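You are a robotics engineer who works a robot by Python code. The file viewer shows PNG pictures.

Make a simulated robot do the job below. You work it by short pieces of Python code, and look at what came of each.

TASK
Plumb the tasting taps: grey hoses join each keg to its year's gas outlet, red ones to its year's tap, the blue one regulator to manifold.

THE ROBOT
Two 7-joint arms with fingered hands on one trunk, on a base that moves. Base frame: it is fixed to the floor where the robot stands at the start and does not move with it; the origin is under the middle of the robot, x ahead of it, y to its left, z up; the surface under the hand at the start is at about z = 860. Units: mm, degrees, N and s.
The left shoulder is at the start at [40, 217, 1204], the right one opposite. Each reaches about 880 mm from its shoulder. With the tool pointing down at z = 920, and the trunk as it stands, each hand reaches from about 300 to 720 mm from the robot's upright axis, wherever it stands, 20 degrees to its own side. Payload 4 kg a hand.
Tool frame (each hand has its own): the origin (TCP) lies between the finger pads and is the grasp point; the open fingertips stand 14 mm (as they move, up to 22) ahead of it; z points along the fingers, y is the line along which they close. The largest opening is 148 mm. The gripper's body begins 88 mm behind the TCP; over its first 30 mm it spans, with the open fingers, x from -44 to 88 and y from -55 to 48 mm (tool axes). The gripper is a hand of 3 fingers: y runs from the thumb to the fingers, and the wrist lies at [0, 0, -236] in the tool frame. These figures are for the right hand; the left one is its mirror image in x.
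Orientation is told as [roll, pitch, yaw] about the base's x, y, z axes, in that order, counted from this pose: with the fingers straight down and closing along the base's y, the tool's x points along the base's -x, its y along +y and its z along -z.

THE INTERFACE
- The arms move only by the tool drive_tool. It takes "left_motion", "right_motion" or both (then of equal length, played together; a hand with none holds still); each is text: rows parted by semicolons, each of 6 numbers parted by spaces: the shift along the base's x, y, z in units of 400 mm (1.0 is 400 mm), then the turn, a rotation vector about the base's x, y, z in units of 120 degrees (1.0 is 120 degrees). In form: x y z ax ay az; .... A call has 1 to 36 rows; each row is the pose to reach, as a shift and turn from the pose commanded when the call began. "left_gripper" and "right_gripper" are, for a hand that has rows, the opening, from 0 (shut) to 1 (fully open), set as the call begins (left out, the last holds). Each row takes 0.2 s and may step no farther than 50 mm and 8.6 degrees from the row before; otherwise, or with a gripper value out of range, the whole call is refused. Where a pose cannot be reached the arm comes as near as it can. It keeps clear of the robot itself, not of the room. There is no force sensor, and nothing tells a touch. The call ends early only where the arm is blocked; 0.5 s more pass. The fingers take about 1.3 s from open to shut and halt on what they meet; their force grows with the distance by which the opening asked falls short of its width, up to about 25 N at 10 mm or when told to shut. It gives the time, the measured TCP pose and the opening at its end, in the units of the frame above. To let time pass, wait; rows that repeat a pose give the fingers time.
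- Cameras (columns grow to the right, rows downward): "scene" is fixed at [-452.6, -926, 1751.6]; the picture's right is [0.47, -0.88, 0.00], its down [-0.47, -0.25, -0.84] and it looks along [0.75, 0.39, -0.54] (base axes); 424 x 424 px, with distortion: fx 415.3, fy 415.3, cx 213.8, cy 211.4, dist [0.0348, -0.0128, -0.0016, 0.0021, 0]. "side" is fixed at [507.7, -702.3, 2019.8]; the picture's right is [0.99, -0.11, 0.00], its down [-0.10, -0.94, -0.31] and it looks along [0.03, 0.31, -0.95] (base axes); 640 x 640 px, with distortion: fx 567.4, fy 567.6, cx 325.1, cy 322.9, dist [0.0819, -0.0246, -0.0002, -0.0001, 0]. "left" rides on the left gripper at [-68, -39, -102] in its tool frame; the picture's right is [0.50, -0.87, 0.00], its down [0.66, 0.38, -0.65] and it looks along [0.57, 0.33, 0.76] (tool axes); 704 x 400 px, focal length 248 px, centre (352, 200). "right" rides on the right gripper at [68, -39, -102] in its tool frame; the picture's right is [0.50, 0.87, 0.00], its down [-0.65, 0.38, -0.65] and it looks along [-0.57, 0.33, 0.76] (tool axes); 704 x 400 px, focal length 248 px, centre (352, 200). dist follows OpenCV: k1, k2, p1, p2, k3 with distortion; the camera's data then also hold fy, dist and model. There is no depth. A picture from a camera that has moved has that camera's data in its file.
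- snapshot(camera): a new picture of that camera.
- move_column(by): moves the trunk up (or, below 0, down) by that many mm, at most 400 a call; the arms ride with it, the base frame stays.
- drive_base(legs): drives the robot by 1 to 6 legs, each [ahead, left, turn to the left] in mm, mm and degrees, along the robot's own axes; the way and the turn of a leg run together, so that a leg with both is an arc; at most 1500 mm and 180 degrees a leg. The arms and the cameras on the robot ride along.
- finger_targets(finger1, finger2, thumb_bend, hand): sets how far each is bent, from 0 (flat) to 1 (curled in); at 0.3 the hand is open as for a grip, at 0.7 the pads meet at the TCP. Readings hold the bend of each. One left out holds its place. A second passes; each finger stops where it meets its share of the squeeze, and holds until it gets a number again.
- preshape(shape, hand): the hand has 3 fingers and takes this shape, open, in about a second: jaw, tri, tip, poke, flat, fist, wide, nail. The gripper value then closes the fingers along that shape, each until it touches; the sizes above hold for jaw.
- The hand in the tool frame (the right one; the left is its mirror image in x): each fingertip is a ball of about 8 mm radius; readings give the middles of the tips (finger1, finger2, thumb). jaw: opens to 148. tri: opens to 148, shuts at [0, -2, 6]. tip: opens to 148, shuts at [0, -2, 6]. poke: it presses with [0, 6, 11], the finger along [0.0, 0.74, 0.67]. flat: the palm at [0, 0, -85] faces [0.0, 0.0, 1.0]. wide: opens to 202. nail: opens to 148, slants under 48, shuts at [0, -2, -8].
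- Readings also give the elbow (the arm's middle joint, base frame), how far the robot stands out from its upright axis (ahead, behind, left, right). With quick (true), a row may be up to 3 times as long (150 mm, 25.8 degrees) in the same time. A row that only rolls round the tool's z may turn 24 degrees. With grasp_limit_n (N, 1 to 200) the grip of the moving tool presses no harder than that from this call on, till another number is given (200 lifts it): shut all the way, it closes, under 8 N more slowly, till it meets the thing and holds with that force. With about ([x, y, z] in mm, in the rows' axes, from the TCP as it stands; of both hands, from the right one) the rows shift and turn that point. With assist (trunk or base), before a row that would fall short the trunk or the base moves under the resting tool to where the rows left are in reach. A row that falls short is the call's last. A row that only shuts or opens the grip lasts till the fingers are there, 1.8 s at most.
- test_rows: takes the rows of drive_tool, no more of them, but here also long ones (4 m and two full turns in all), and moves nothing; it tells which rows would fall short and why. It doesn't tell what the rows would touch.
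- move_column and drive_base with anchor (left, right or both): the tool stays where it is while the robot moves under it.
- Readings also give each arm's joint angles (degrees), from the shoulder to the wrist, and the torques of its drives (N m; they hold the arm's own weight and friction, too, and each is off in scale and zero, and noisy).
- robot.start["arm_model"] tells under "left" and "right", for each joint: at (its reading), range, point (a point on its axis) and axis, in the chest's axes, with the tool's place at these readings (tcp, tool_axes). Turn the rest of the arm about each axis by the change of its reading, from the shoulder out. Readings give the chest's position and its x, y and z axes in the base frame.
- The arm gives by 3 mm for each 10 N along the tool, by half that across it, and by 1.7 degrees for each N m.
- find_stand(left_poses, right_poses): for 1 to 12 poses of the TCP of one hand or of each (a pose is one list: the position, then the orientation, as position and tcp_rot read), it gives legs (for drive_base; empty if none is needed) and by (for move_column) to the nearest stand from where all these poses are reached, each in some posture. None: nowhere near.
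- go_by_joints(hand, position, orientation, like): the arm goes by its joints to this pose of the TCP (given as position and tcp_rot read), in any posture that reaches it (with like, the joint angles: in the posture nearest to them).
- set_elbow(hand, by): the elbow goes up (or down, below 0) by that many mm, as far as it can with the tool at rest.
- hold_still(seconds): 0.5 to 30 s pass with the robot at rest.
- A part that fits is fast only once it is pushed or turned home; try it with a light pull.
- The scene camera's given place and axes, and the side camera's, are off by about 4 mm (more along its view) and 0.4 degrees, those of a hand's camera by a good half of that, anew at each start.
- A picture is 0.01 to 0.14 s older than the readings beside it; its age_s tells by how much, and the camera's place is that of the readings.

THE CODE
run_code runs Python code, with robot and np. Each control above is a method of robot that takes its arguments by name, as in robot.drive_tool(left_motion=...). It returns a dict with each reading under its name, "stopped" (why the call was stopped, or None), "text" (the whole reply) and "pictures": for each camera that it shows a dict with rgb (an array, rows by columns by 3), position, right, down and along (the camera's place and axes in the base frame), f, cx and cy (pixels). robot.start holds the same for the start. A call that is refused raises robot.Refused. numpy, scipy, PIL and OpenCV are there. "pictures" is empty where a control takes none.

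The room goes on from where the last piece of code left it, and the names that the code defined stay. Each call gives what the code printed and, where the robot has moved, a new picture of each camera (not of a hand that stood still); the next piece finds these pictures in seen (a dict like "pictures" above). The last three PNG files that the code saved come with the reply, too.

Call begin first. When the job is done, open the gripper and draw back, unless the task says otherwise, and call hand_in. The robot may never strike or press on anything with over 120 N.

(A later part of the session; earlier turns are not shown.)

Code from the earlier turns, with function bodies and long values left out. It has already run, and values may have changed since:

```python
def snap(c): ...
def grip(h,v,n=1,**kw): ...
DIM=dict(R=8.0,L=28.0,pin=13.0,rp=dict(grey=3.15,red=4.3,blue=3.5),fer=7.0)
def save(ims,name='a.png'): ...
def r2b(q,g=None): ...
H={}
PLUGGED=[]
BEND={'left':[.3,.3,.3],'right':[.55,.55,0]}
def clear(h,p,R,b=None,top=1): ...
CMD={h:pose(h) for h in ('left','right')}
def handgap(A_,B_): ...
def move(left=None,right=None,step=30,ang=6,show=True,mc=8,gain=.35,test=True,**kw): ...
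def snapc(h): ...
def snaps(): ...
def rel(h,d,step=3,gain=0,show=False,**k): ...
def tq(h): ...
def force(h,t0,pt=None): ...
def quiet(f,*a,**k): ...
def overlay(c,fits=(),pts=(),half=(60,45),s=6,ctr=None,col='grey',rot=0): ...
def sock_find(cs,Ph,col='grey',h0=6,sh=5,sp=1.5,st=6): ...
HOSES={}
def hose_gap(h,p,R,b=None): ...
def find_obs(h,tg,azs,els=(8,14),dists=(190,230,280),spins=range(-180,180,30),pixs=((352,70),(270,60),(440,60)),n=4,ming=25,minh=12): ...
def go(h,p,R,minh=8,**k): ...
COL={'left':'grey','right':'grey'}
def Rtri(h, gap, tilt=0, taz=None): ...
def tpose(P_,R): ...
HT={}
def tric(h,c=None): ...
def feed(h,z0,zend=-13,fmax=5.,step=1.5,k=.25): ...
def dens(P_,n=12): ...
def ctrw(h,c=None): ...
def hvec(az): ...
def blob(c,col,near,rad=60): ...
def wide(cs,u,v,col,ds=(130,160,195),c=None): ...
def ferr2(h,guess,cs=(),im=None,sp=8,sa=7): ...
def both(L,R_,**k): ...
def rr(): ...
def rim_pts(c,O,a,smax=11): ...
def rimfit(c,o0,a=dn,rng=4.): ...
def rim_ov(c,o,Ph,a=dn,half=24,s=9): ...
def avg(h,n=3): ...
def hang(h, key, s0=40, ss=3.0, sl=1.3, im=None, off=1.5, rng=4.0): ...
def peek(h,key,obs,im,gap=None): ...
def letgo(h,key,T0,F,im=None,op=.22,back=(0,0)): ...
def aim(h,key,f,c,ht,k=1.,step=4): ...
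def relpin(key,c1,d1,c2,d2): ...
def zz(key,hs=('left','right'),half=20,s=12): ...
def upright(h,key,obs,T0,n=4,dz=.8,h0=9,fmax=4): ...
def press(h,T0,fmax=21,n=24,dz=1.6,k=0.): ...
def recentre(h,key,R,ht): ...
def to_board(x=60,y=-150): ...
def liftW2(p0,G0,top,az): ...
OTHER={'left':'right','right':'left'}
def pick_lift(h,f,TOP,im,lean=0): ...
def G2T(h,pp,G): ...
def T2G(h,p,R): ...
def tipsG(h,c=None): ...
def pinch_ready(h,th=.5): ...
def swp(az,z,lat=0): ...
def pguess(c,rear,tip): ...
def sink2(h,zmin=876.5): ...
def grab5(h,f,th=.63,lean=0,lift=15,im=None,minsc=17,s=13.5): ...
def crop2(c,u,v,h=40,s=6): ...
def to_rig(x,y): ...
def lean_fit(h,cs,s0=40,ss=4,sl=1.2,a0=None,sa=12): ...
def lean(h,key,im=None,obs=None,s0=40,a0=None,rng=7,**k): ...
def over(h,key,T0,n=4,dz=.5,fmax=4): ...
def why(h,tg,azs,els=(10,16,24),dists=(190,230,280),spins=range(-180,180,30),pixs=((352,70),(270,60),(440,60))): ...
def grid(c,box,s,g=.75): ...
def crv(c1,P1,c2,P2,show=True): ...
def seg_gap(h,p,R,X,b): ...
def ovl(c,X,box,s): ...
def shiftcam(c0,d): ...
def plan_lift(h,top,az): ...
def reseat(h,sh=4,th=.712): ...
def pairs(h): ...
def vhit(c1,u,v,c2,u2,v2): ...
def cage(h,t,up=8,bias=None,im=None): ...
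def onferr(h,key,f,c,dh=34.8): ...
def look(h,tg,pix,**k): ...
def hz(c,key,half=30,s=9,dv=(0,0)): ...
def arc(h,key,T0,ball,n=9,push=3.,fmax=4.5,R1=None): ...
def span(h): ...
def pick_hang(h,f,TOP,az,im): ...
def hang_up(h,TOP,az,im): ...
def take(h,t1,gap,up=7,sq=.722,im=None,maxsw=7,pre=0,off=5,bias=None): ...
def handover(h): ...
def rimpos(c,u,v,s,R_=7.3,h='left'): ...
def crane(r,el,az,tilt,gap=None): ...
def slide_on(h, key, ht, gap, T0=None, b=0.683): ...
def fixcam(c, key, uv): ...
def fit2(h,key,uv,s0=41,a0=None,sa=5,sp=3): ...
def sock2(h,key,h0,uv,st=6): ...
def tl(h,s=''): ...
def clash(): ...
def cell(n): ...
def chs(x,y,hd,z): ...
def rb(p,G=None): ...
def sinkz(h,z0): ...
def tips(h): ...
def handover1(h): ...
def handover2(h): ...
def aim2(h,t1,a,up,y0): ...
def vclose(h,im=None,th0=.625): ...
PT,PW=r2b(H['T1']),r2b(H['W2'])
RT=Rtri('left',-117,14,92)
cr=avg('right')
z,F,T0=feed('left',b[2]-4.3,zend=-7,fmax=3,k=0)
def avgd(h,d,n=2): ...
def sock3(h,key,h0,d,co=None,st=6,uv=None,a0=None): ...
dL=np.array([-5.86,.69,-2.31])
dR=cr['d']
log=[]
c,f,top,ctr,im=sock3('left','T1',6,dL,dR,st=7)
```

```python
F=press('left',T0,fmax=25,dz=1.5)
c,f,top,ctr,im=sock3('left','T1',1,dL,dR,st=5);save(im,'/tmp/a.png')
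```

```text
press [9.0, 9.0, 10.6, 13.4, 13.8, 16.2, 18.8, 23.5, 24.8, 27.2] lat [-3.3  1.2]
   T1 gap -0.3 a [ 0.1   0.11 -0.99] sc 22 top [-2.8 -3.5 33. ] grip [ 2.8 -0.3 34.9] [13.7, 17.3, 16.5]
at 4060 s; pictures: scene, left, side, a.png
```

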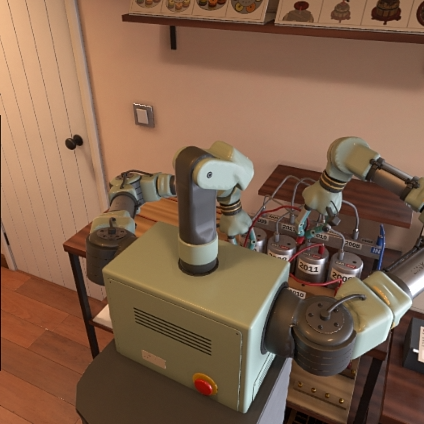

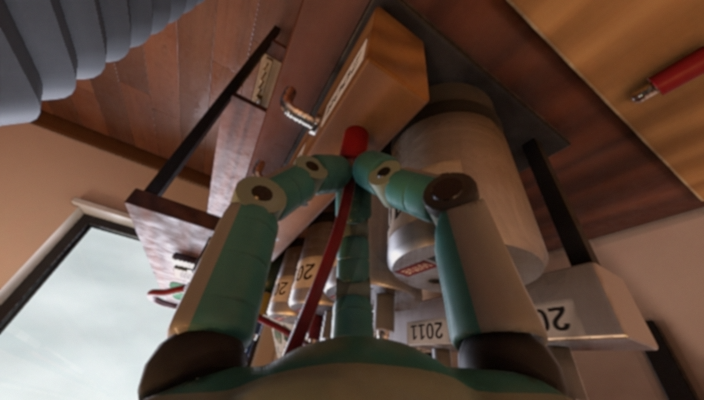

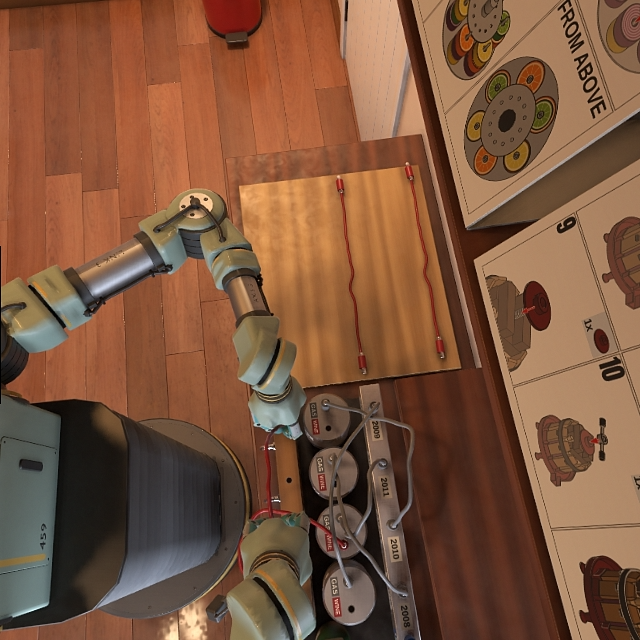

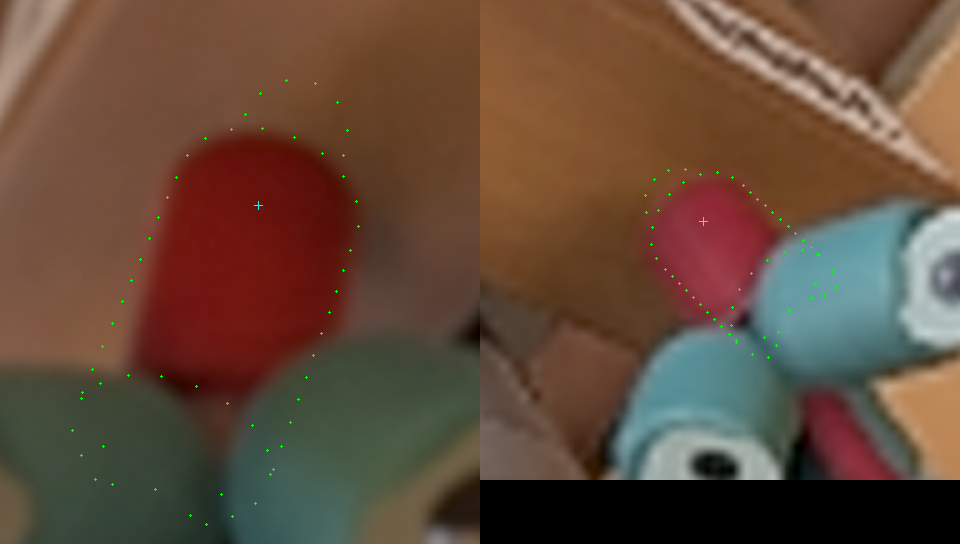

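```python
im=[];c,f=letgo('left','T1',T0,F,None,op=.2,back=(-1,0))
c,f,top,ctr,im=sock3('left','T1',0,dL,dR,st=4);save(im,'/tmp/a.png')
```

```text
pull [11.3, 10.4, 6.0, 5.5, 3.6, 2.1, -0.2, -0.7, -3.1]
no holes
   T1 gap 8.4 x [ 0.89  0.43  8.41 -8.2  -2.8 ] sc 18.3 holes None [0. 0. 0.]
   T1 gap 0.3 a [ 0.04 -0.06 -1.  ] sc 33 top [-0.8  1.3 33.9] grip [ 1.1 -0.2 50.4] [42.5, 39.5, 40.3]
at 4070 s; pictures: scene, left, side, a.png
```

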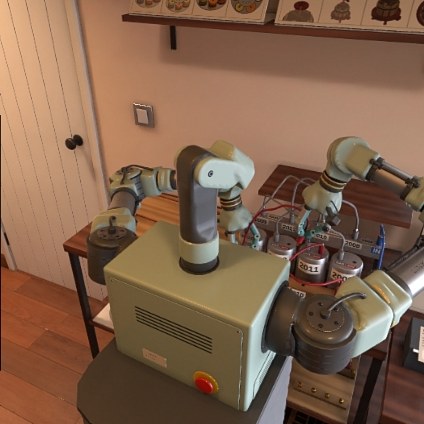

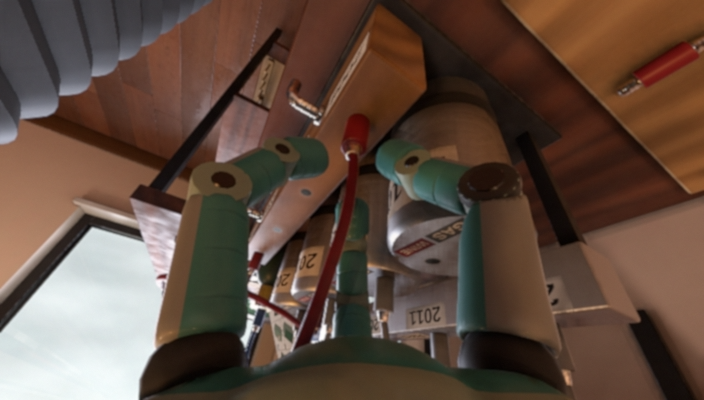

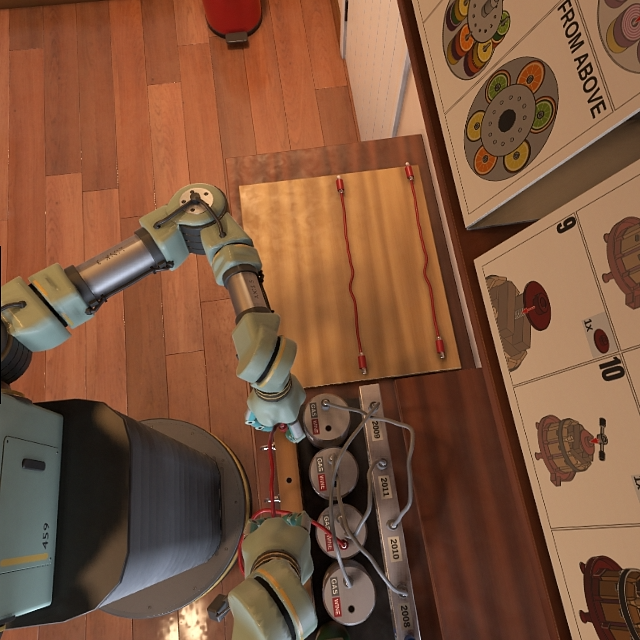

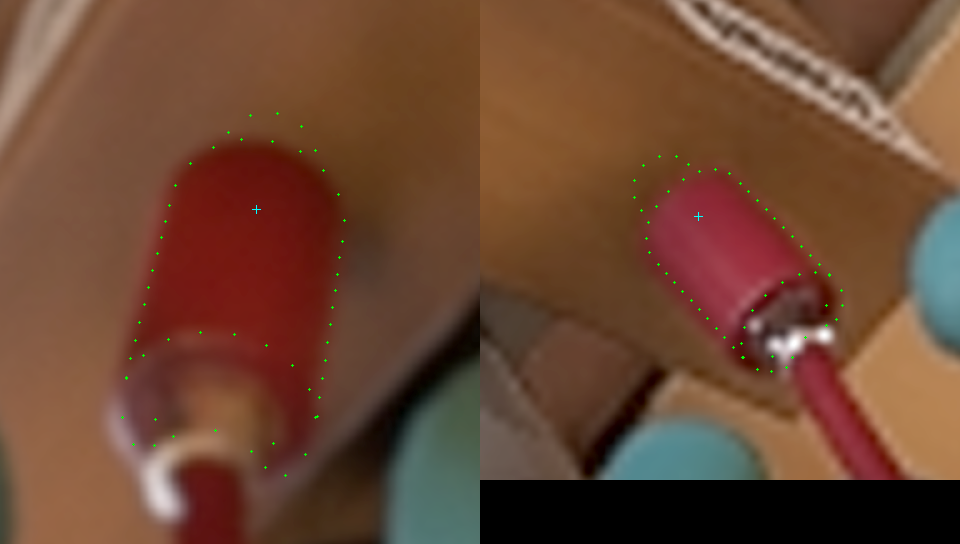

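```python
PLUGGED.append('T1')
quiet(rel,'left',[-3,3,22],step=4);grip('left',.36);BEND['left']=[.7-.385*.36]*3
move(left=tpose(ctrw('left')+[-12,50,25],RT),step=6,show=False);move(left=tpose(ctrw('left')+[-10,60,10],RT),step=8,show=False)
res=find_obs('left',PT+[0,0,10],azs=(-75,-90,-60),els=(6,12),dists=(170,200,230),ming=30)
```

```text
at 4077 s; pictures: scene, left, side
```

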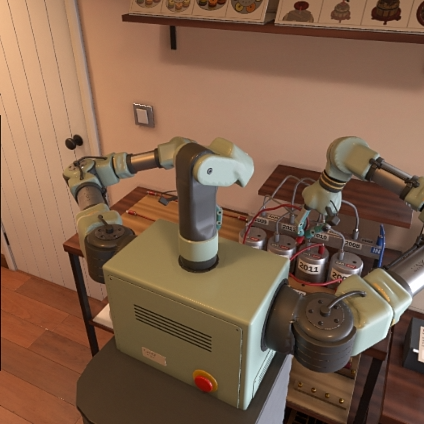

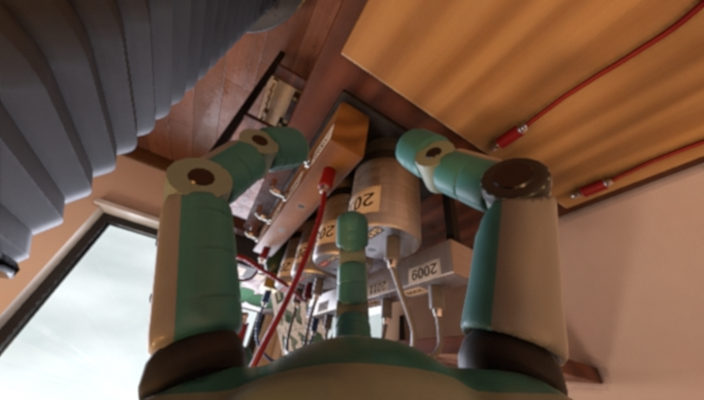

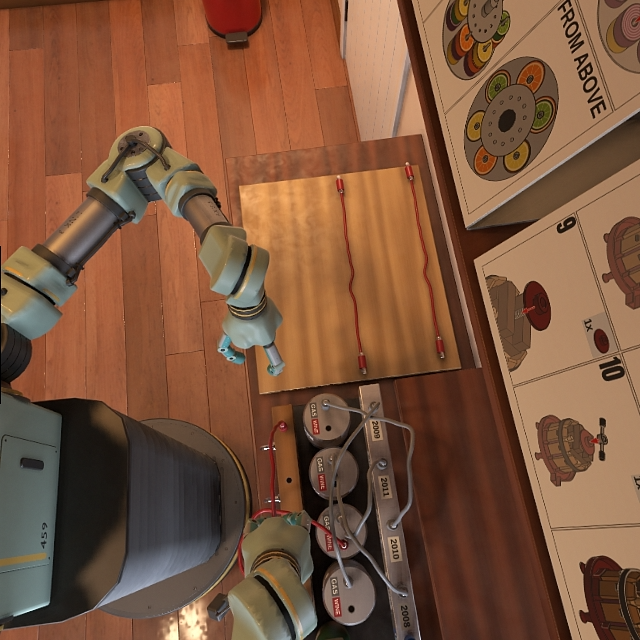

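```python
move(left=tpose([440,-400,1130],Rtri('left',-100,25)),step=10,show=False)
RW=Rtri('right',103,22,190)
move(right=tpose(PW+[-60,-15,95],RW),step=6,ang=3,show=False);print(pairs('right'))
move(right=tpose(PW+[-32,-5,72],RW),step=4,ang=3,show=False);print(pairs('right'),hose_gap('right',*CMD['right']),clear('right',*CMD['right']))
s_=snaps();sc=snap('scene');cl=snapc('left')
save([grid(s_,(390,590,200,400),4,g=.8),grid(sc,(150,290,220,360),4,g=.8)],'/tmp/a.png')
```

```text
[13.8, 16.5, 17.7]
[14.8, 16.9, 17.7] 11.077193184884084 (48.4, 'plugG3', 'f3_2')
at 4084 s; pictures: scene, right, left, side, a.png
```

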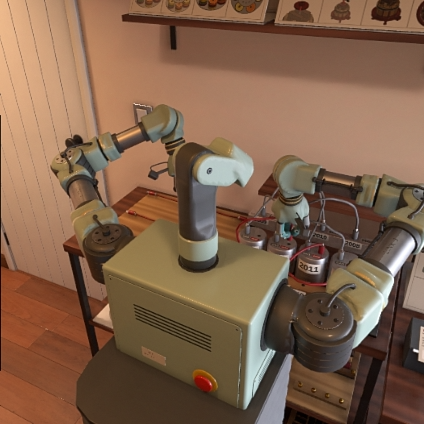

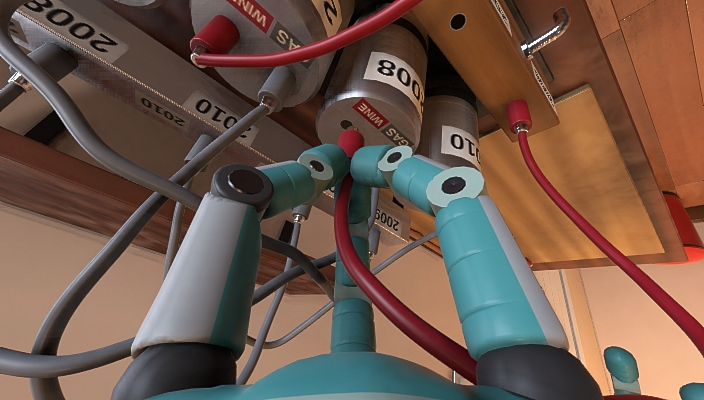

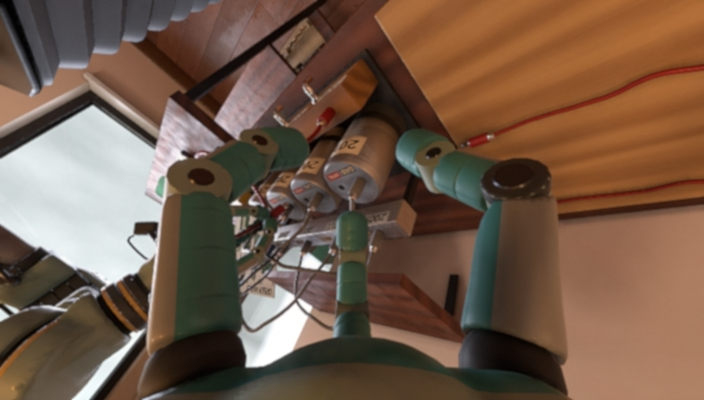

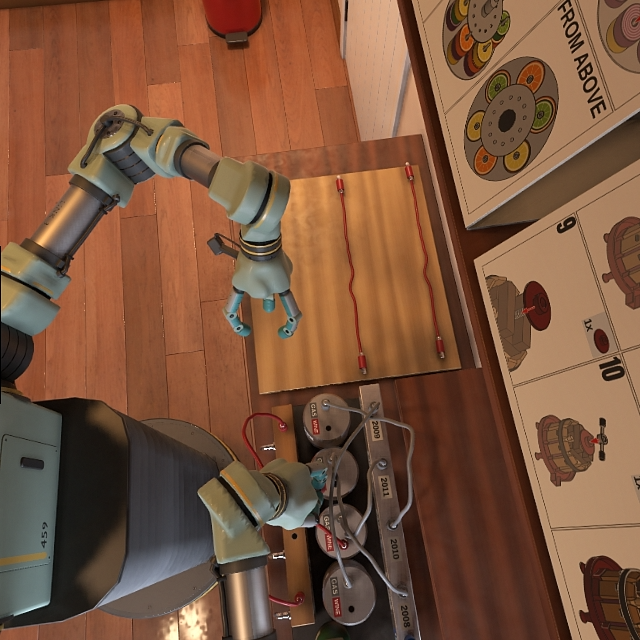

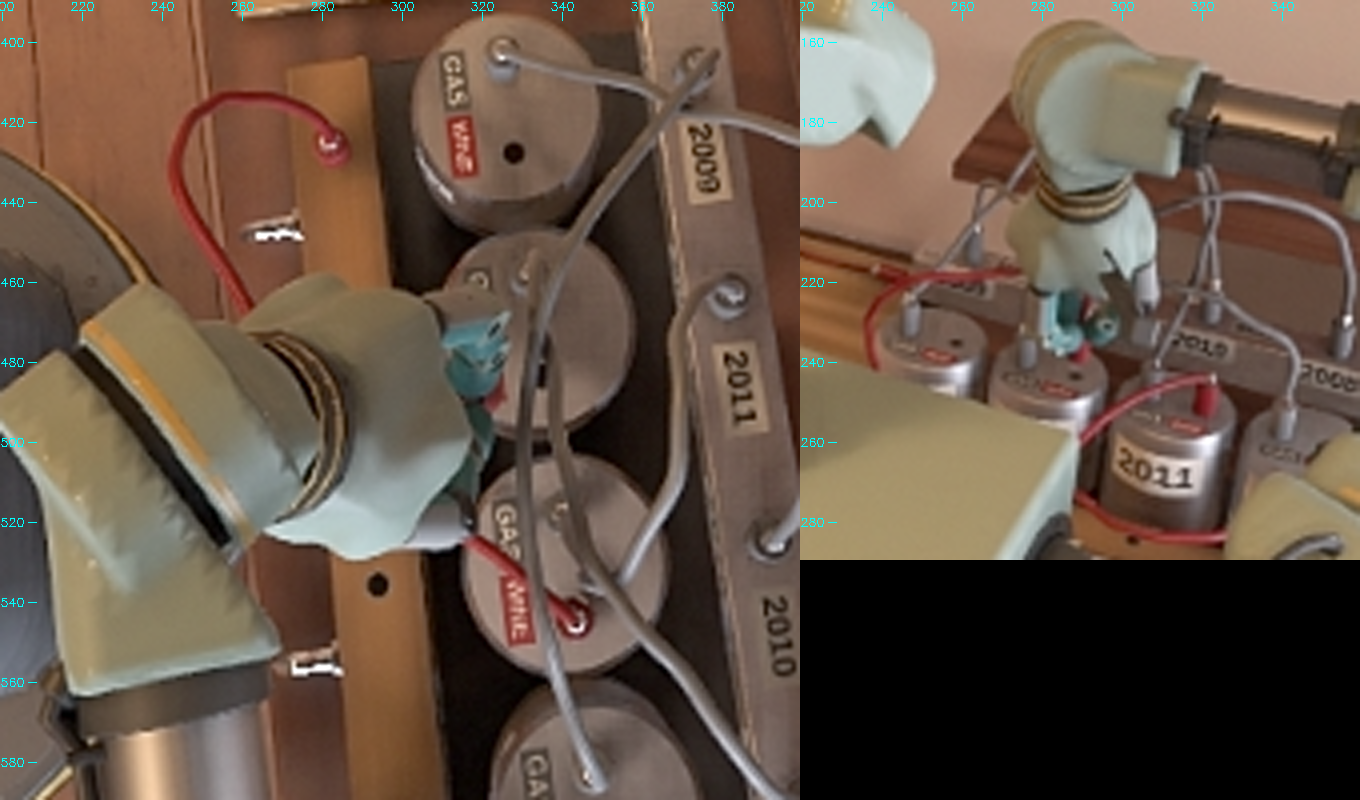

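```python
HOSES['R2']=dens([(441,-545,976),(432,-538,1040),(405,-540,1095),(385,-575,1130),(405,-630,1150),(450,-655,1140)])
res=find_obs('left',PW+[0,0,12],azs=(-55,-62,-70),els=(12,18,25),dists=(230,270,310),minh=15,ming=25)
```

```text
(-55, 25, 230, 150, (352, 70)) [ 503.24 -577.63 1108.76] [ 72.  47. -60. 121.  99. -67.   1.] hose 16
(-55, 18, 230, 150, (352, 70)) [ 497.37 -569.25 1098.5 ] [ 63.  51. -56. 125.  92. -57.  -5.] hose 19
(-55, 25, 230, -180, (270, 60)) [ 513.09 -566.37 1115.96] [ 76.  43. -63. 132.  81. -89.  16.] hose 21
(-62, 18, 230, -180, (270, 60)) [ 519.09 -555.62 1105.21] [ 64.  48. -55. 130.  76. -72.  -4.] hose 16
at 4084 s; pictures: none, as the robot has not moved
```

```python
res=find_obs('left',PW+[0,0,12],azs=(-55,-62,-68),els=(14,20),dists=(280,300),minh=22,ming=50)
x=res[0];p,R=x[6],x[7];go('left',p+[-10,40,30],R,step=10);go('left',p,R,step=8)
cl=avg('left');cr=avg('right');print(cl.get('nh'),cl['d'],cr.get('nh'),cr['d'])
save([hz(cl,'W2',half=45,s=6,dv=(0,20)),hz(cr,'W2',half=35,s=8,dv=(0,15))],'/tmp/a.png')
```

```text
(-68, 20, 280, 150, (270, 60)) [ 528.83 -498.19 1099.6 ] [ 72.  56. -60. 114. 111. -67. -12.] hose 43
(-68, 20, 280, 150, (352, 70)) [ 501.4  -523.97 1118.66] [ 67.  54. -54. 111. 126. -66. -36.] hose 37
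(-62, 20, 280, 150, (352, 70)) [ 487.59 -527.34 1118.66] [ 67.  57. -56. 119. 115. -60. -24.] hose 33
(-62, 20, 280, 150, (270, 60)) [ 512.17 -498.83 1099.6 ] [ 72.  58. -61. 122. 101. -65.   2.] hose 42
1 [-1.5   0.13 -1.72] 1 [-3.32  0.52  0.47]
  hole px [276.6  53.2]
  hole px [346.9 124.2]
at 4089 s; pictures: scene, left, side, a.png
```

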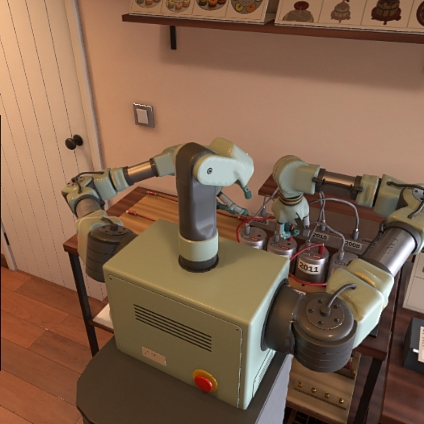

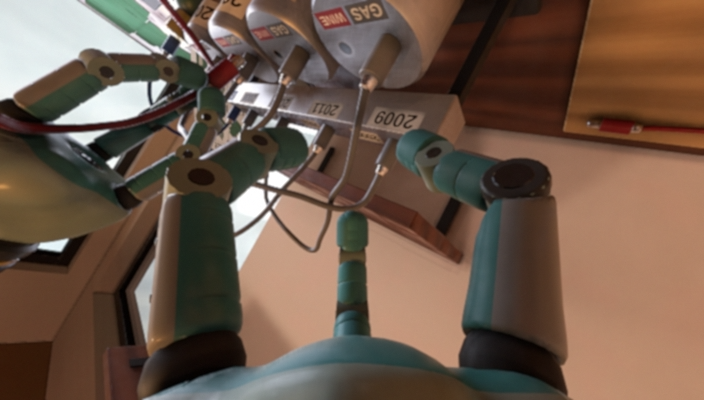

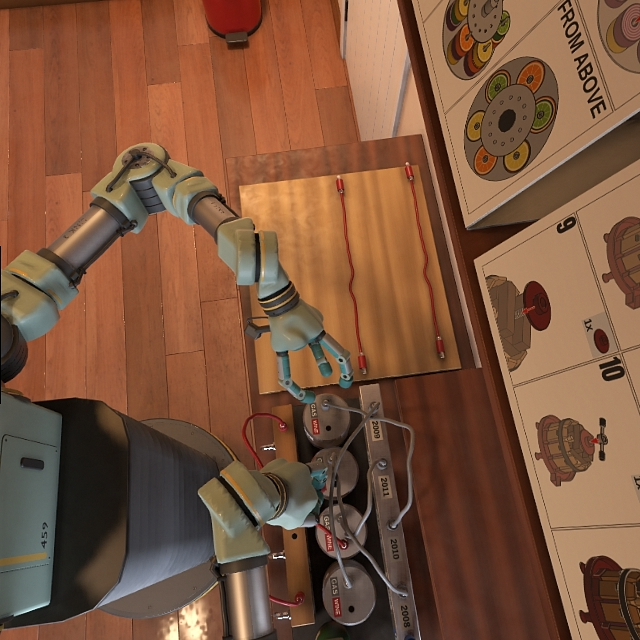

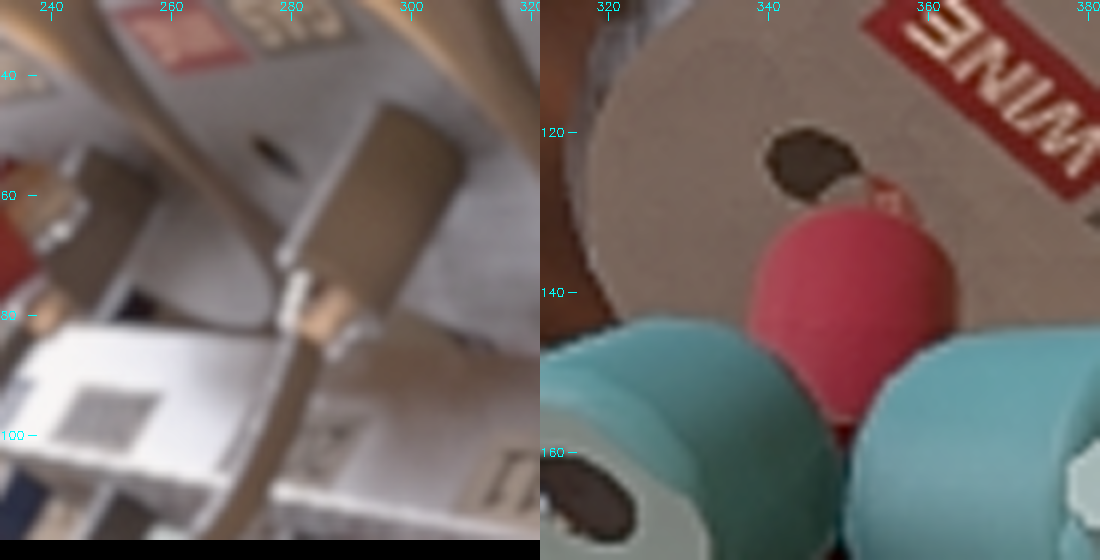

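```python
cl=avg('left');cr=avg('right')
print(cl.get('d'),cr.get('d'),cl.get('nh'),cr.get('nh'))
save([hz(cl,'W2',half=50,s=6),hz(cr,'W2',half=50,s=6)]) if False else None
```

```text
[-1.49  0.14 -1.72] [-3.32  0.52  0.48] 1 1
(ims, name='a.png')
at 4089 s; pictures: none, as the robot has not moved
```

```python
save([hz(cl,'W2',half=50,s=6,dv=(-15,0)),hz(cr,'W2',half=50,s=6)],'a.png')
save([cl['rgb'],cr['rgb']],'b.png')
print(ctrw('right',cr)-r2b(H['W2']),pairs('right'))
```

```text
hole px [276.5  53.2]
  hole px [346.9 124.2]
[-36.29  -5.2   71.52] [14.8, 16.9, 17.7]
at 4089 s; pictures: a.png, b.png
```

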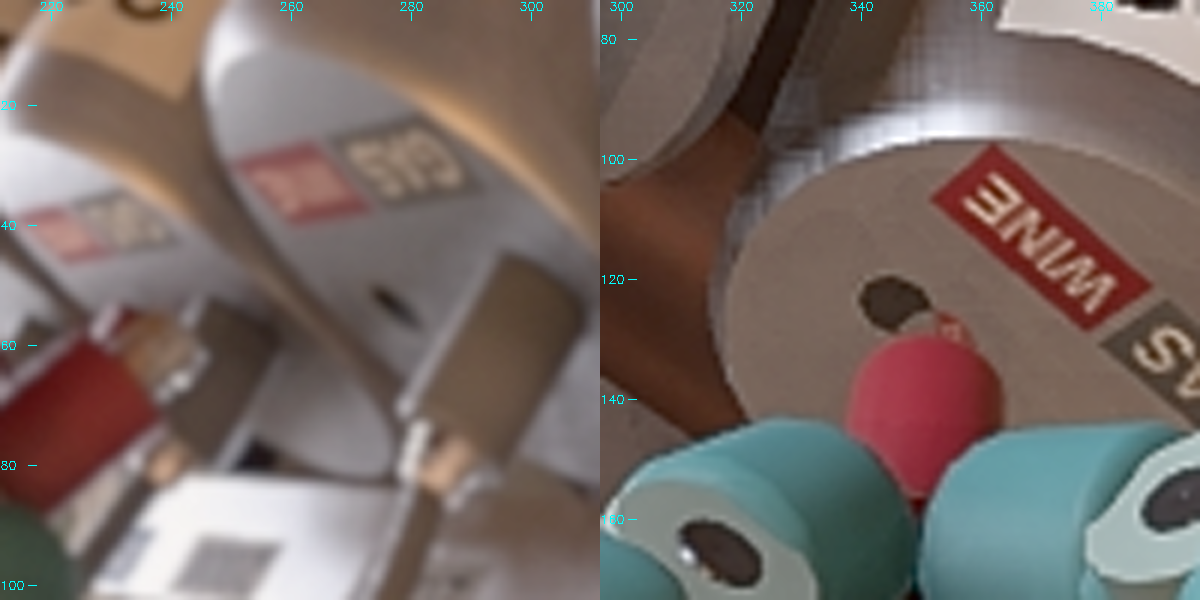

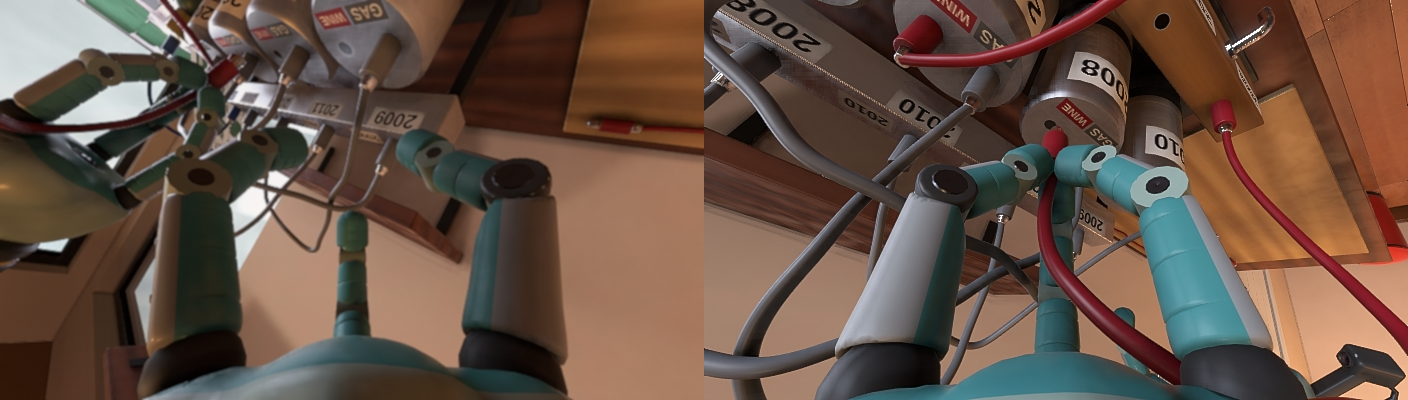

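```python
b=relpin('W2',cl,np.array([239-277.5,60.5-53.5]),cr,np.array([352.5-345.8,132-124.]))
print(HT['right']['aw'],CMD['right'][1][:,2],DIM['rp'])
HT['right']['aw']=CMD['right'][1][:,2].copy()
co,c,f,ball,im=fit2('right','W2',(277.3,53.5),sa=6)
save(im)
print(ctrw('right',c)-r2b(H['W2']))
```

```text
ball [-22.8  -5.5  28.9] [0.3 0.3]
[-0.13  0.19 -0.97] [ 0.37  0.07 -0.93] {'grey': 3.15, 'red': 4.3, 'blue': 3.5}
  a [ 0.2   0.   -0.98] ball [-23.4  -6.9  28.7] ball-ctr [ 12.9  -1.7 -42.8] sc 21
[-36.29  -5.2   71.52]
at 4089 s; pictures: a.png
```

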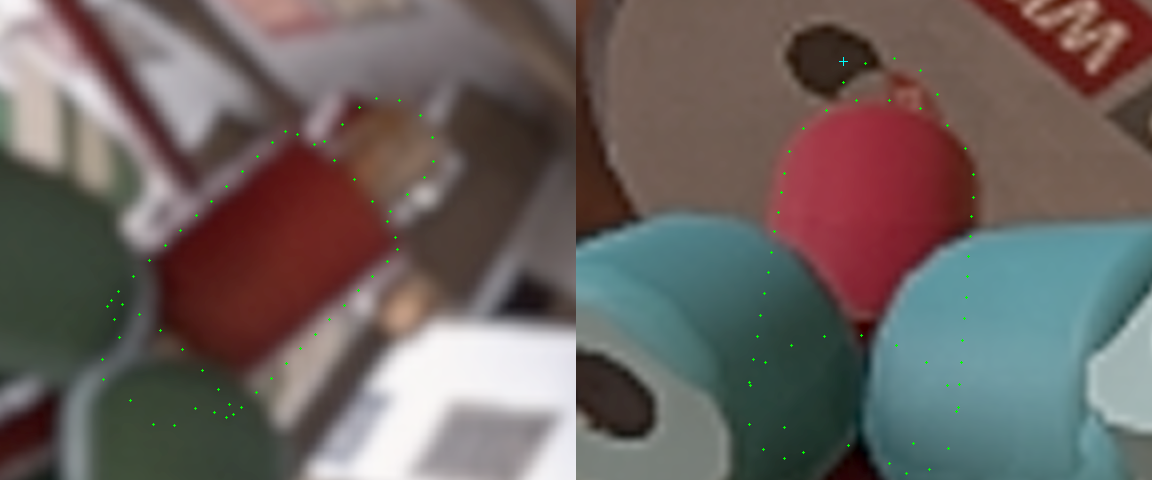

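```python
PW=r2b(H['W2']);RW=Rtri('right',103,11,190)
tg=tpose(PW+[-14,1,68],RW)
print(clear('right',*tg), handgap(CMD['left'],tg))
try: print(hose_gap('right',*tg))
except Exception as e: print(e)
Q=RW@CMD['right'][1].T
T00=tq('right')
move(right=tg,step=6,ang=2,mc=4)
HT['right']['aw']=Q@HT['right']['aw']
print(force('right',T00).round(1))
cl=avg('left');cr=avg('right');print(cl['d'],cr['d'],cr.get('nh'))
save([hz(cl,'W2',half=50,s=6,dv=(-15,0)),hz(cr,'W2',half=50,s=6)],'a.png')
save([cl['rgb'],cr['rgb']],'b.png')
print(ctrw('right',cr)-PW,pairs('right'))
```

```text
(38.4, 'plugG2', 'f2_2') 97.98080233294165
-10.887300602256111
right [ 511.9 -657.6 1081.7] [ -0.4 -10.9  13.1] gap 1.3 q [ 100   16  -86   98  126 -111   15] elb [ 392 -936 1287]
[ 0.8  0.  -1.2]
[-1.81  0.13 -2.  ] [-1.92  0.15  0.82] 1
  hole px [276.2  53.7]
  hole px [347.3 123.5]
[-16.48   0.44  68.7 ] [14.8, 16.9, 17.7]
at 4091 s; pictures: scene, right, side, a.png, b.png
```

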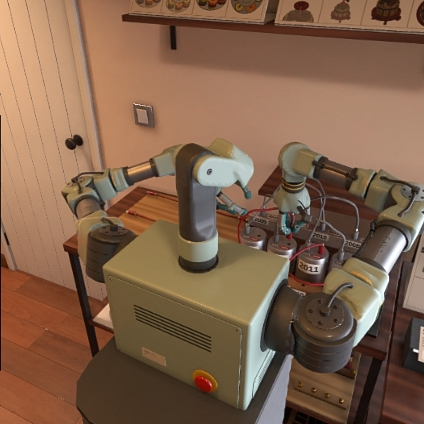

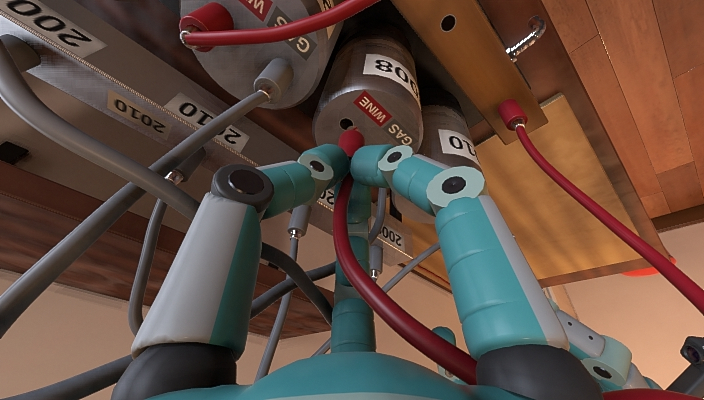

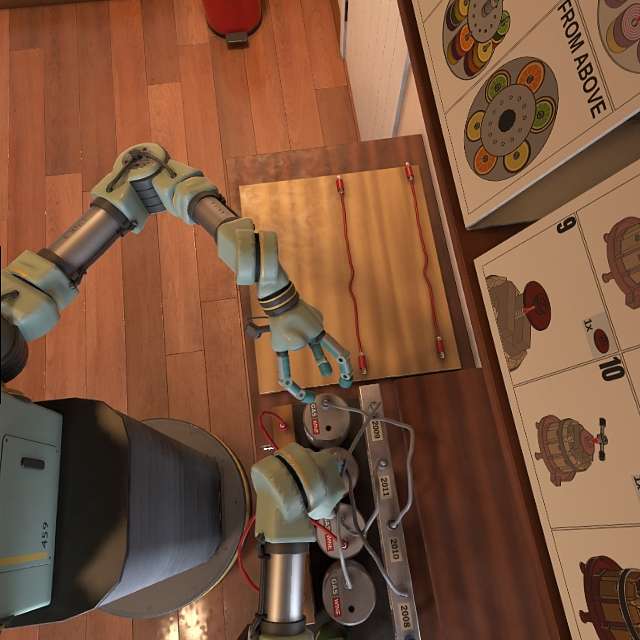

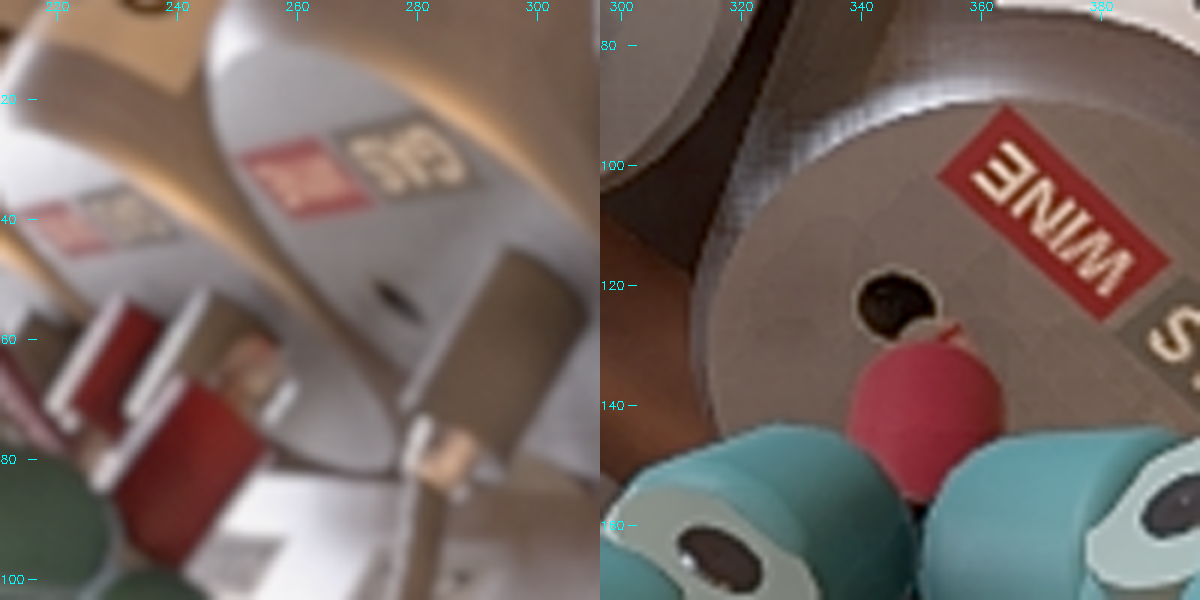

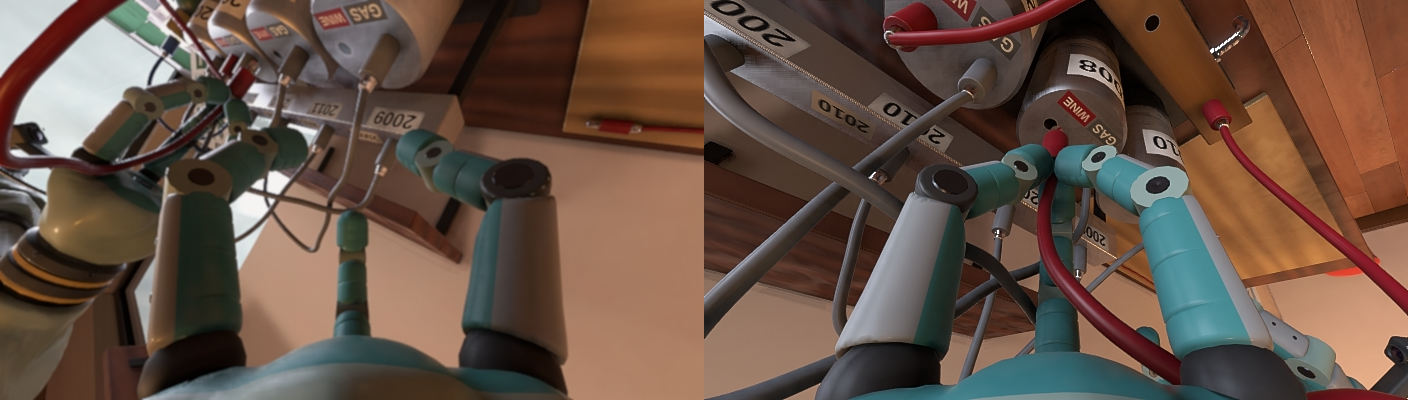

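```python
b=relpin('W2',cl,np.array([251.5-276.8,66-53.8]),cr,np.array([352.3-346,132.5-123.3]))
co,c,f,ball,im=fit2('right','W2',(276.8,53.8),sa=4)
save(im)
```

```text
ball [-12.5  -1.8  25.7] [0.2 0.2]
  a [-0.    0.01 -1.  ] ball [-12.2  -1.9  23.7] ball-ctr [  4.3  -2.3 -45. ] sc 20
at 4091 s; pictures: a.png
```

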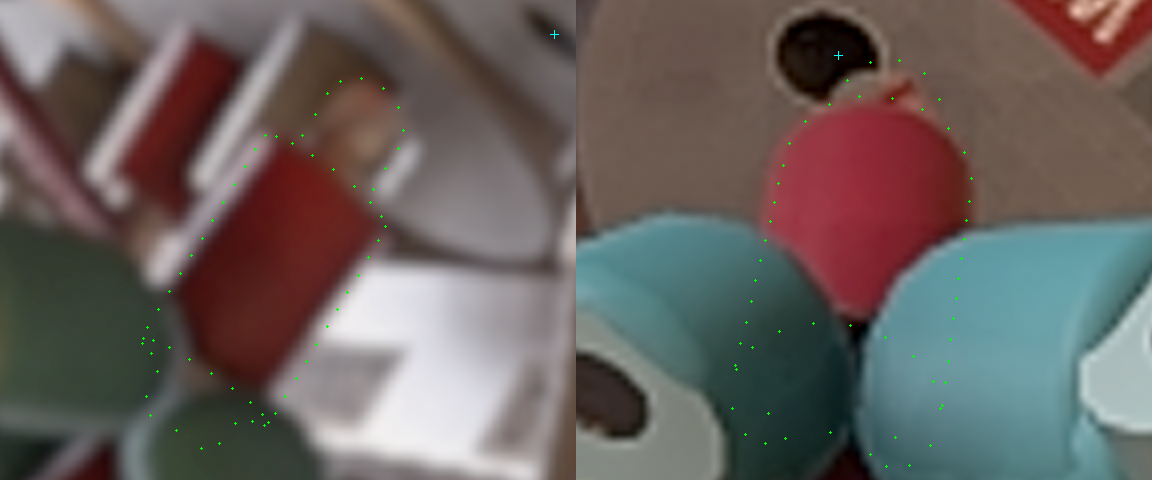

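```python
quiet(rel,'right',[12.3,1.85,-5],step=4)
quiet(rel,'right',[0,0,-10],step=4)
print(force('right',T00).round(1))
cl=avg('left');cr=avg('right');print(cl['d'],cr['d'],cr.get('nh'))
save([hz(cl,'W2',half=30,s=10,dv=(-8,8)),hz(cr,'W2',half=30,s=10,dv=(0,8))],'a.png')
print(ctrw('right',cr)-PW,ctrw('right')-PW,pairs('right'))
```

```text
[ 0.7  0.  -0.5]
[-1.57  0.29 -2.15] [-2.3   1.86 -0.55] 1
  hole px [276.   53.6]
  hole px [352.6 121.8]
[-3.53  4.71 51.61] [-1.95  3.26 52.68] [14.8, 16.9, 17.7]
at 4093 s; pictures: scene, right, side, a.png
```

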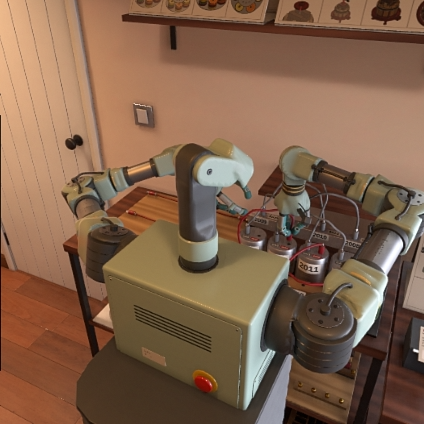

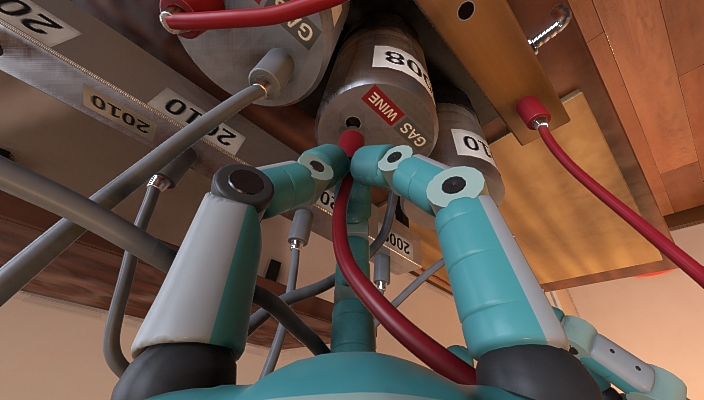

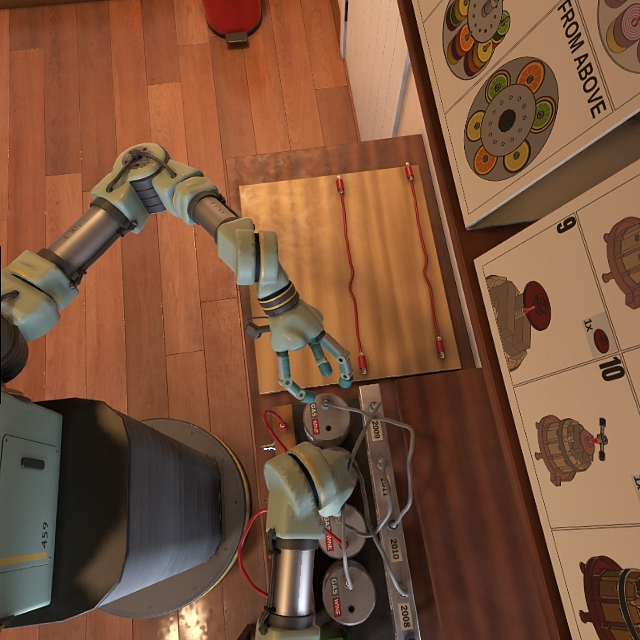

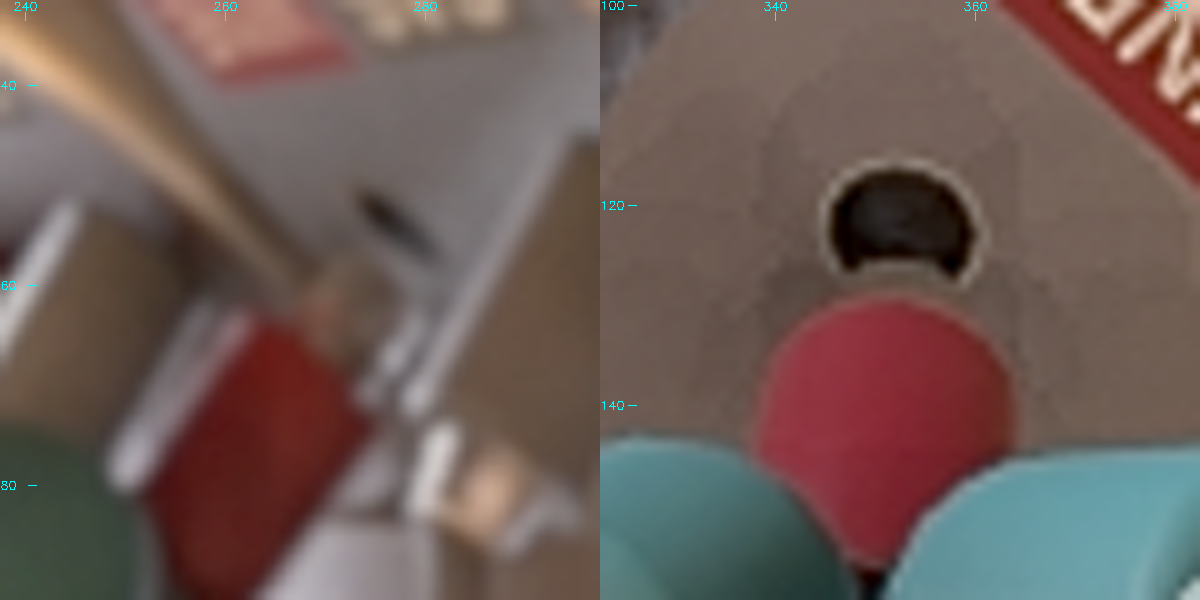

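```python
b=relpin('W2',cl,np.array([272.5-277,64-53.7]),cr,np.array([352.5-352.5,132.3-122.3]))
co,c,f,ball,im=fit2('right','W2',(277,53.7),sa=4)
save(im)
```

```text
ball [ 0.2  1.2 10.8] [0.6 0.6]
  a [ 0.04  0.02 -1.  ] ball [0.4 1.5 8.6] ball-ctr [  3.9  -3.2 -43. ] sc 19
at 4093 s; pictures: a.png
```

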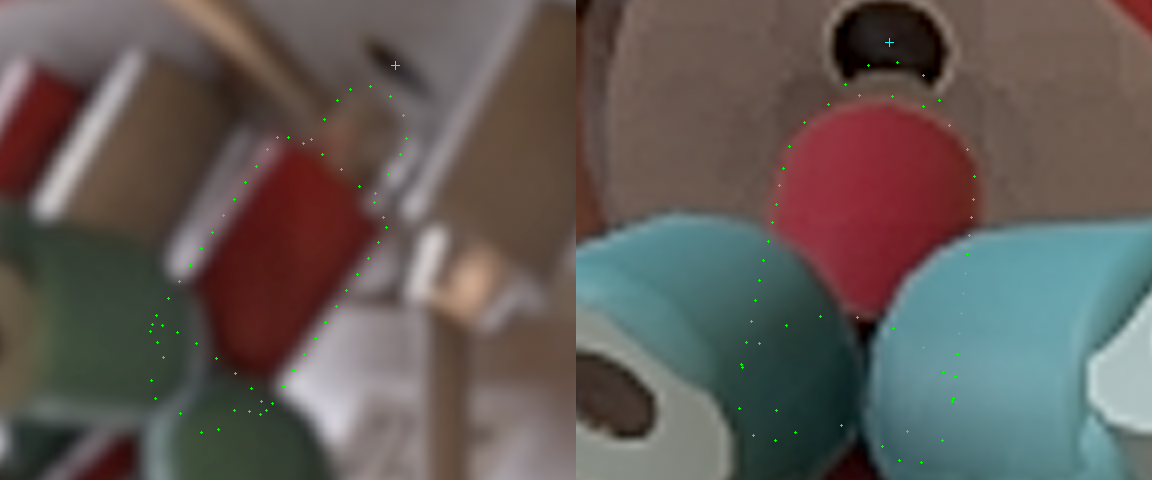

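```python
quiet(rel,'right',[-.2,-1.3,0],step=3)
z,F,T0=feed('right',9.8-4.3,zend=-7,fmax=3,k=0)
c,f,top,ctr,im=sock2('right','W2',6,(277,53.7));save(im)
```

```text
[(4.0, [-0.9, -0.8, 1.3]), (2.5, [-0.6, -0.4, 0.9]), (1.0, [-0.5, -0.3, 0.9]), (-0.5, [-0.5, -0.7, 0.9]), (-2.0, [-0.5, -0.8, 2.0]), (-3.5, [-0.5, -0.7, 3.1])]
   W2 gap 7.3 a [-0.02  0.21 -0.98] sc 23 top [ 0.9 -8.4 40.1] grip [-5.3 -0.3 44.9] [14.8, 16.9, 17.7]
at 4097 s; pictures: scene, right, side, a.png
```

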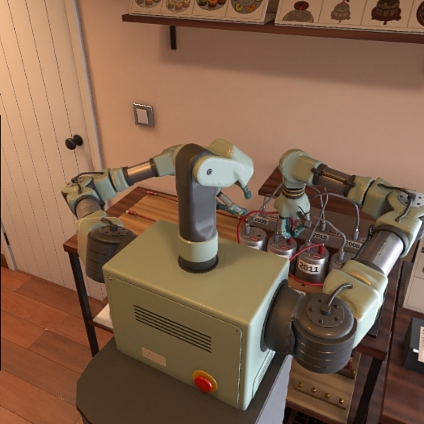

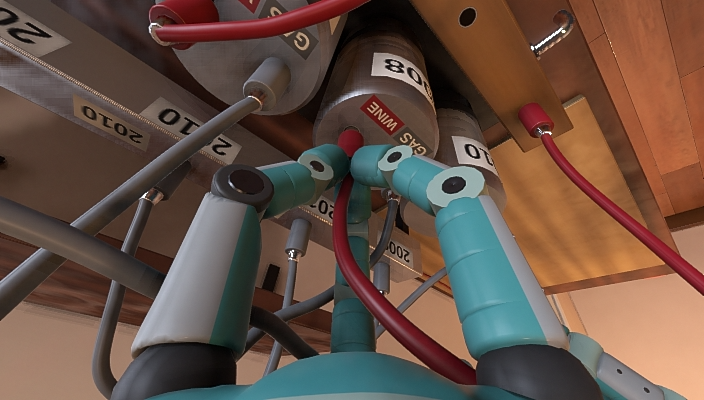

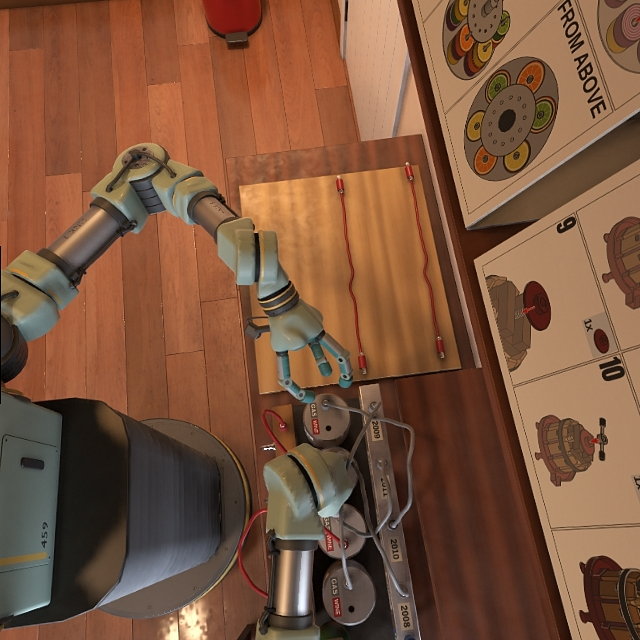

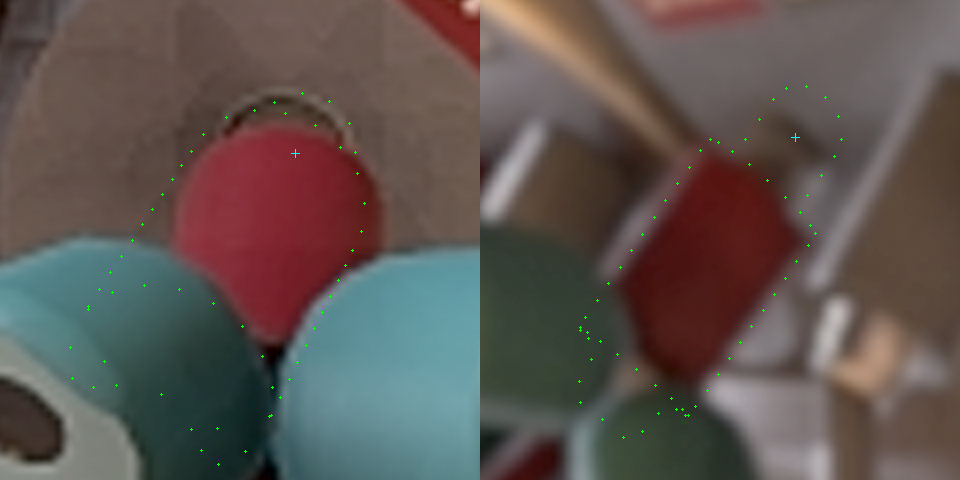

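```python
dR=np.array([-2.2,1.5,-.3])
c,f,top,ctr,im=sock3('right','W2',7,dR,uv=(277,53.7));save(im);print(ctrw('right',c)-PW)
```

```text
no holes
   W2 gap 7.6 a [-0.01  0.2  -0.98] sc 22 top [ 0.5 -7.5 40.5] grip [-5.   0.8 44.4] [14.8, 16.9, 17.7]
[-5.24  3.17 43.77]
at 4097 s; pictures: a.png
```

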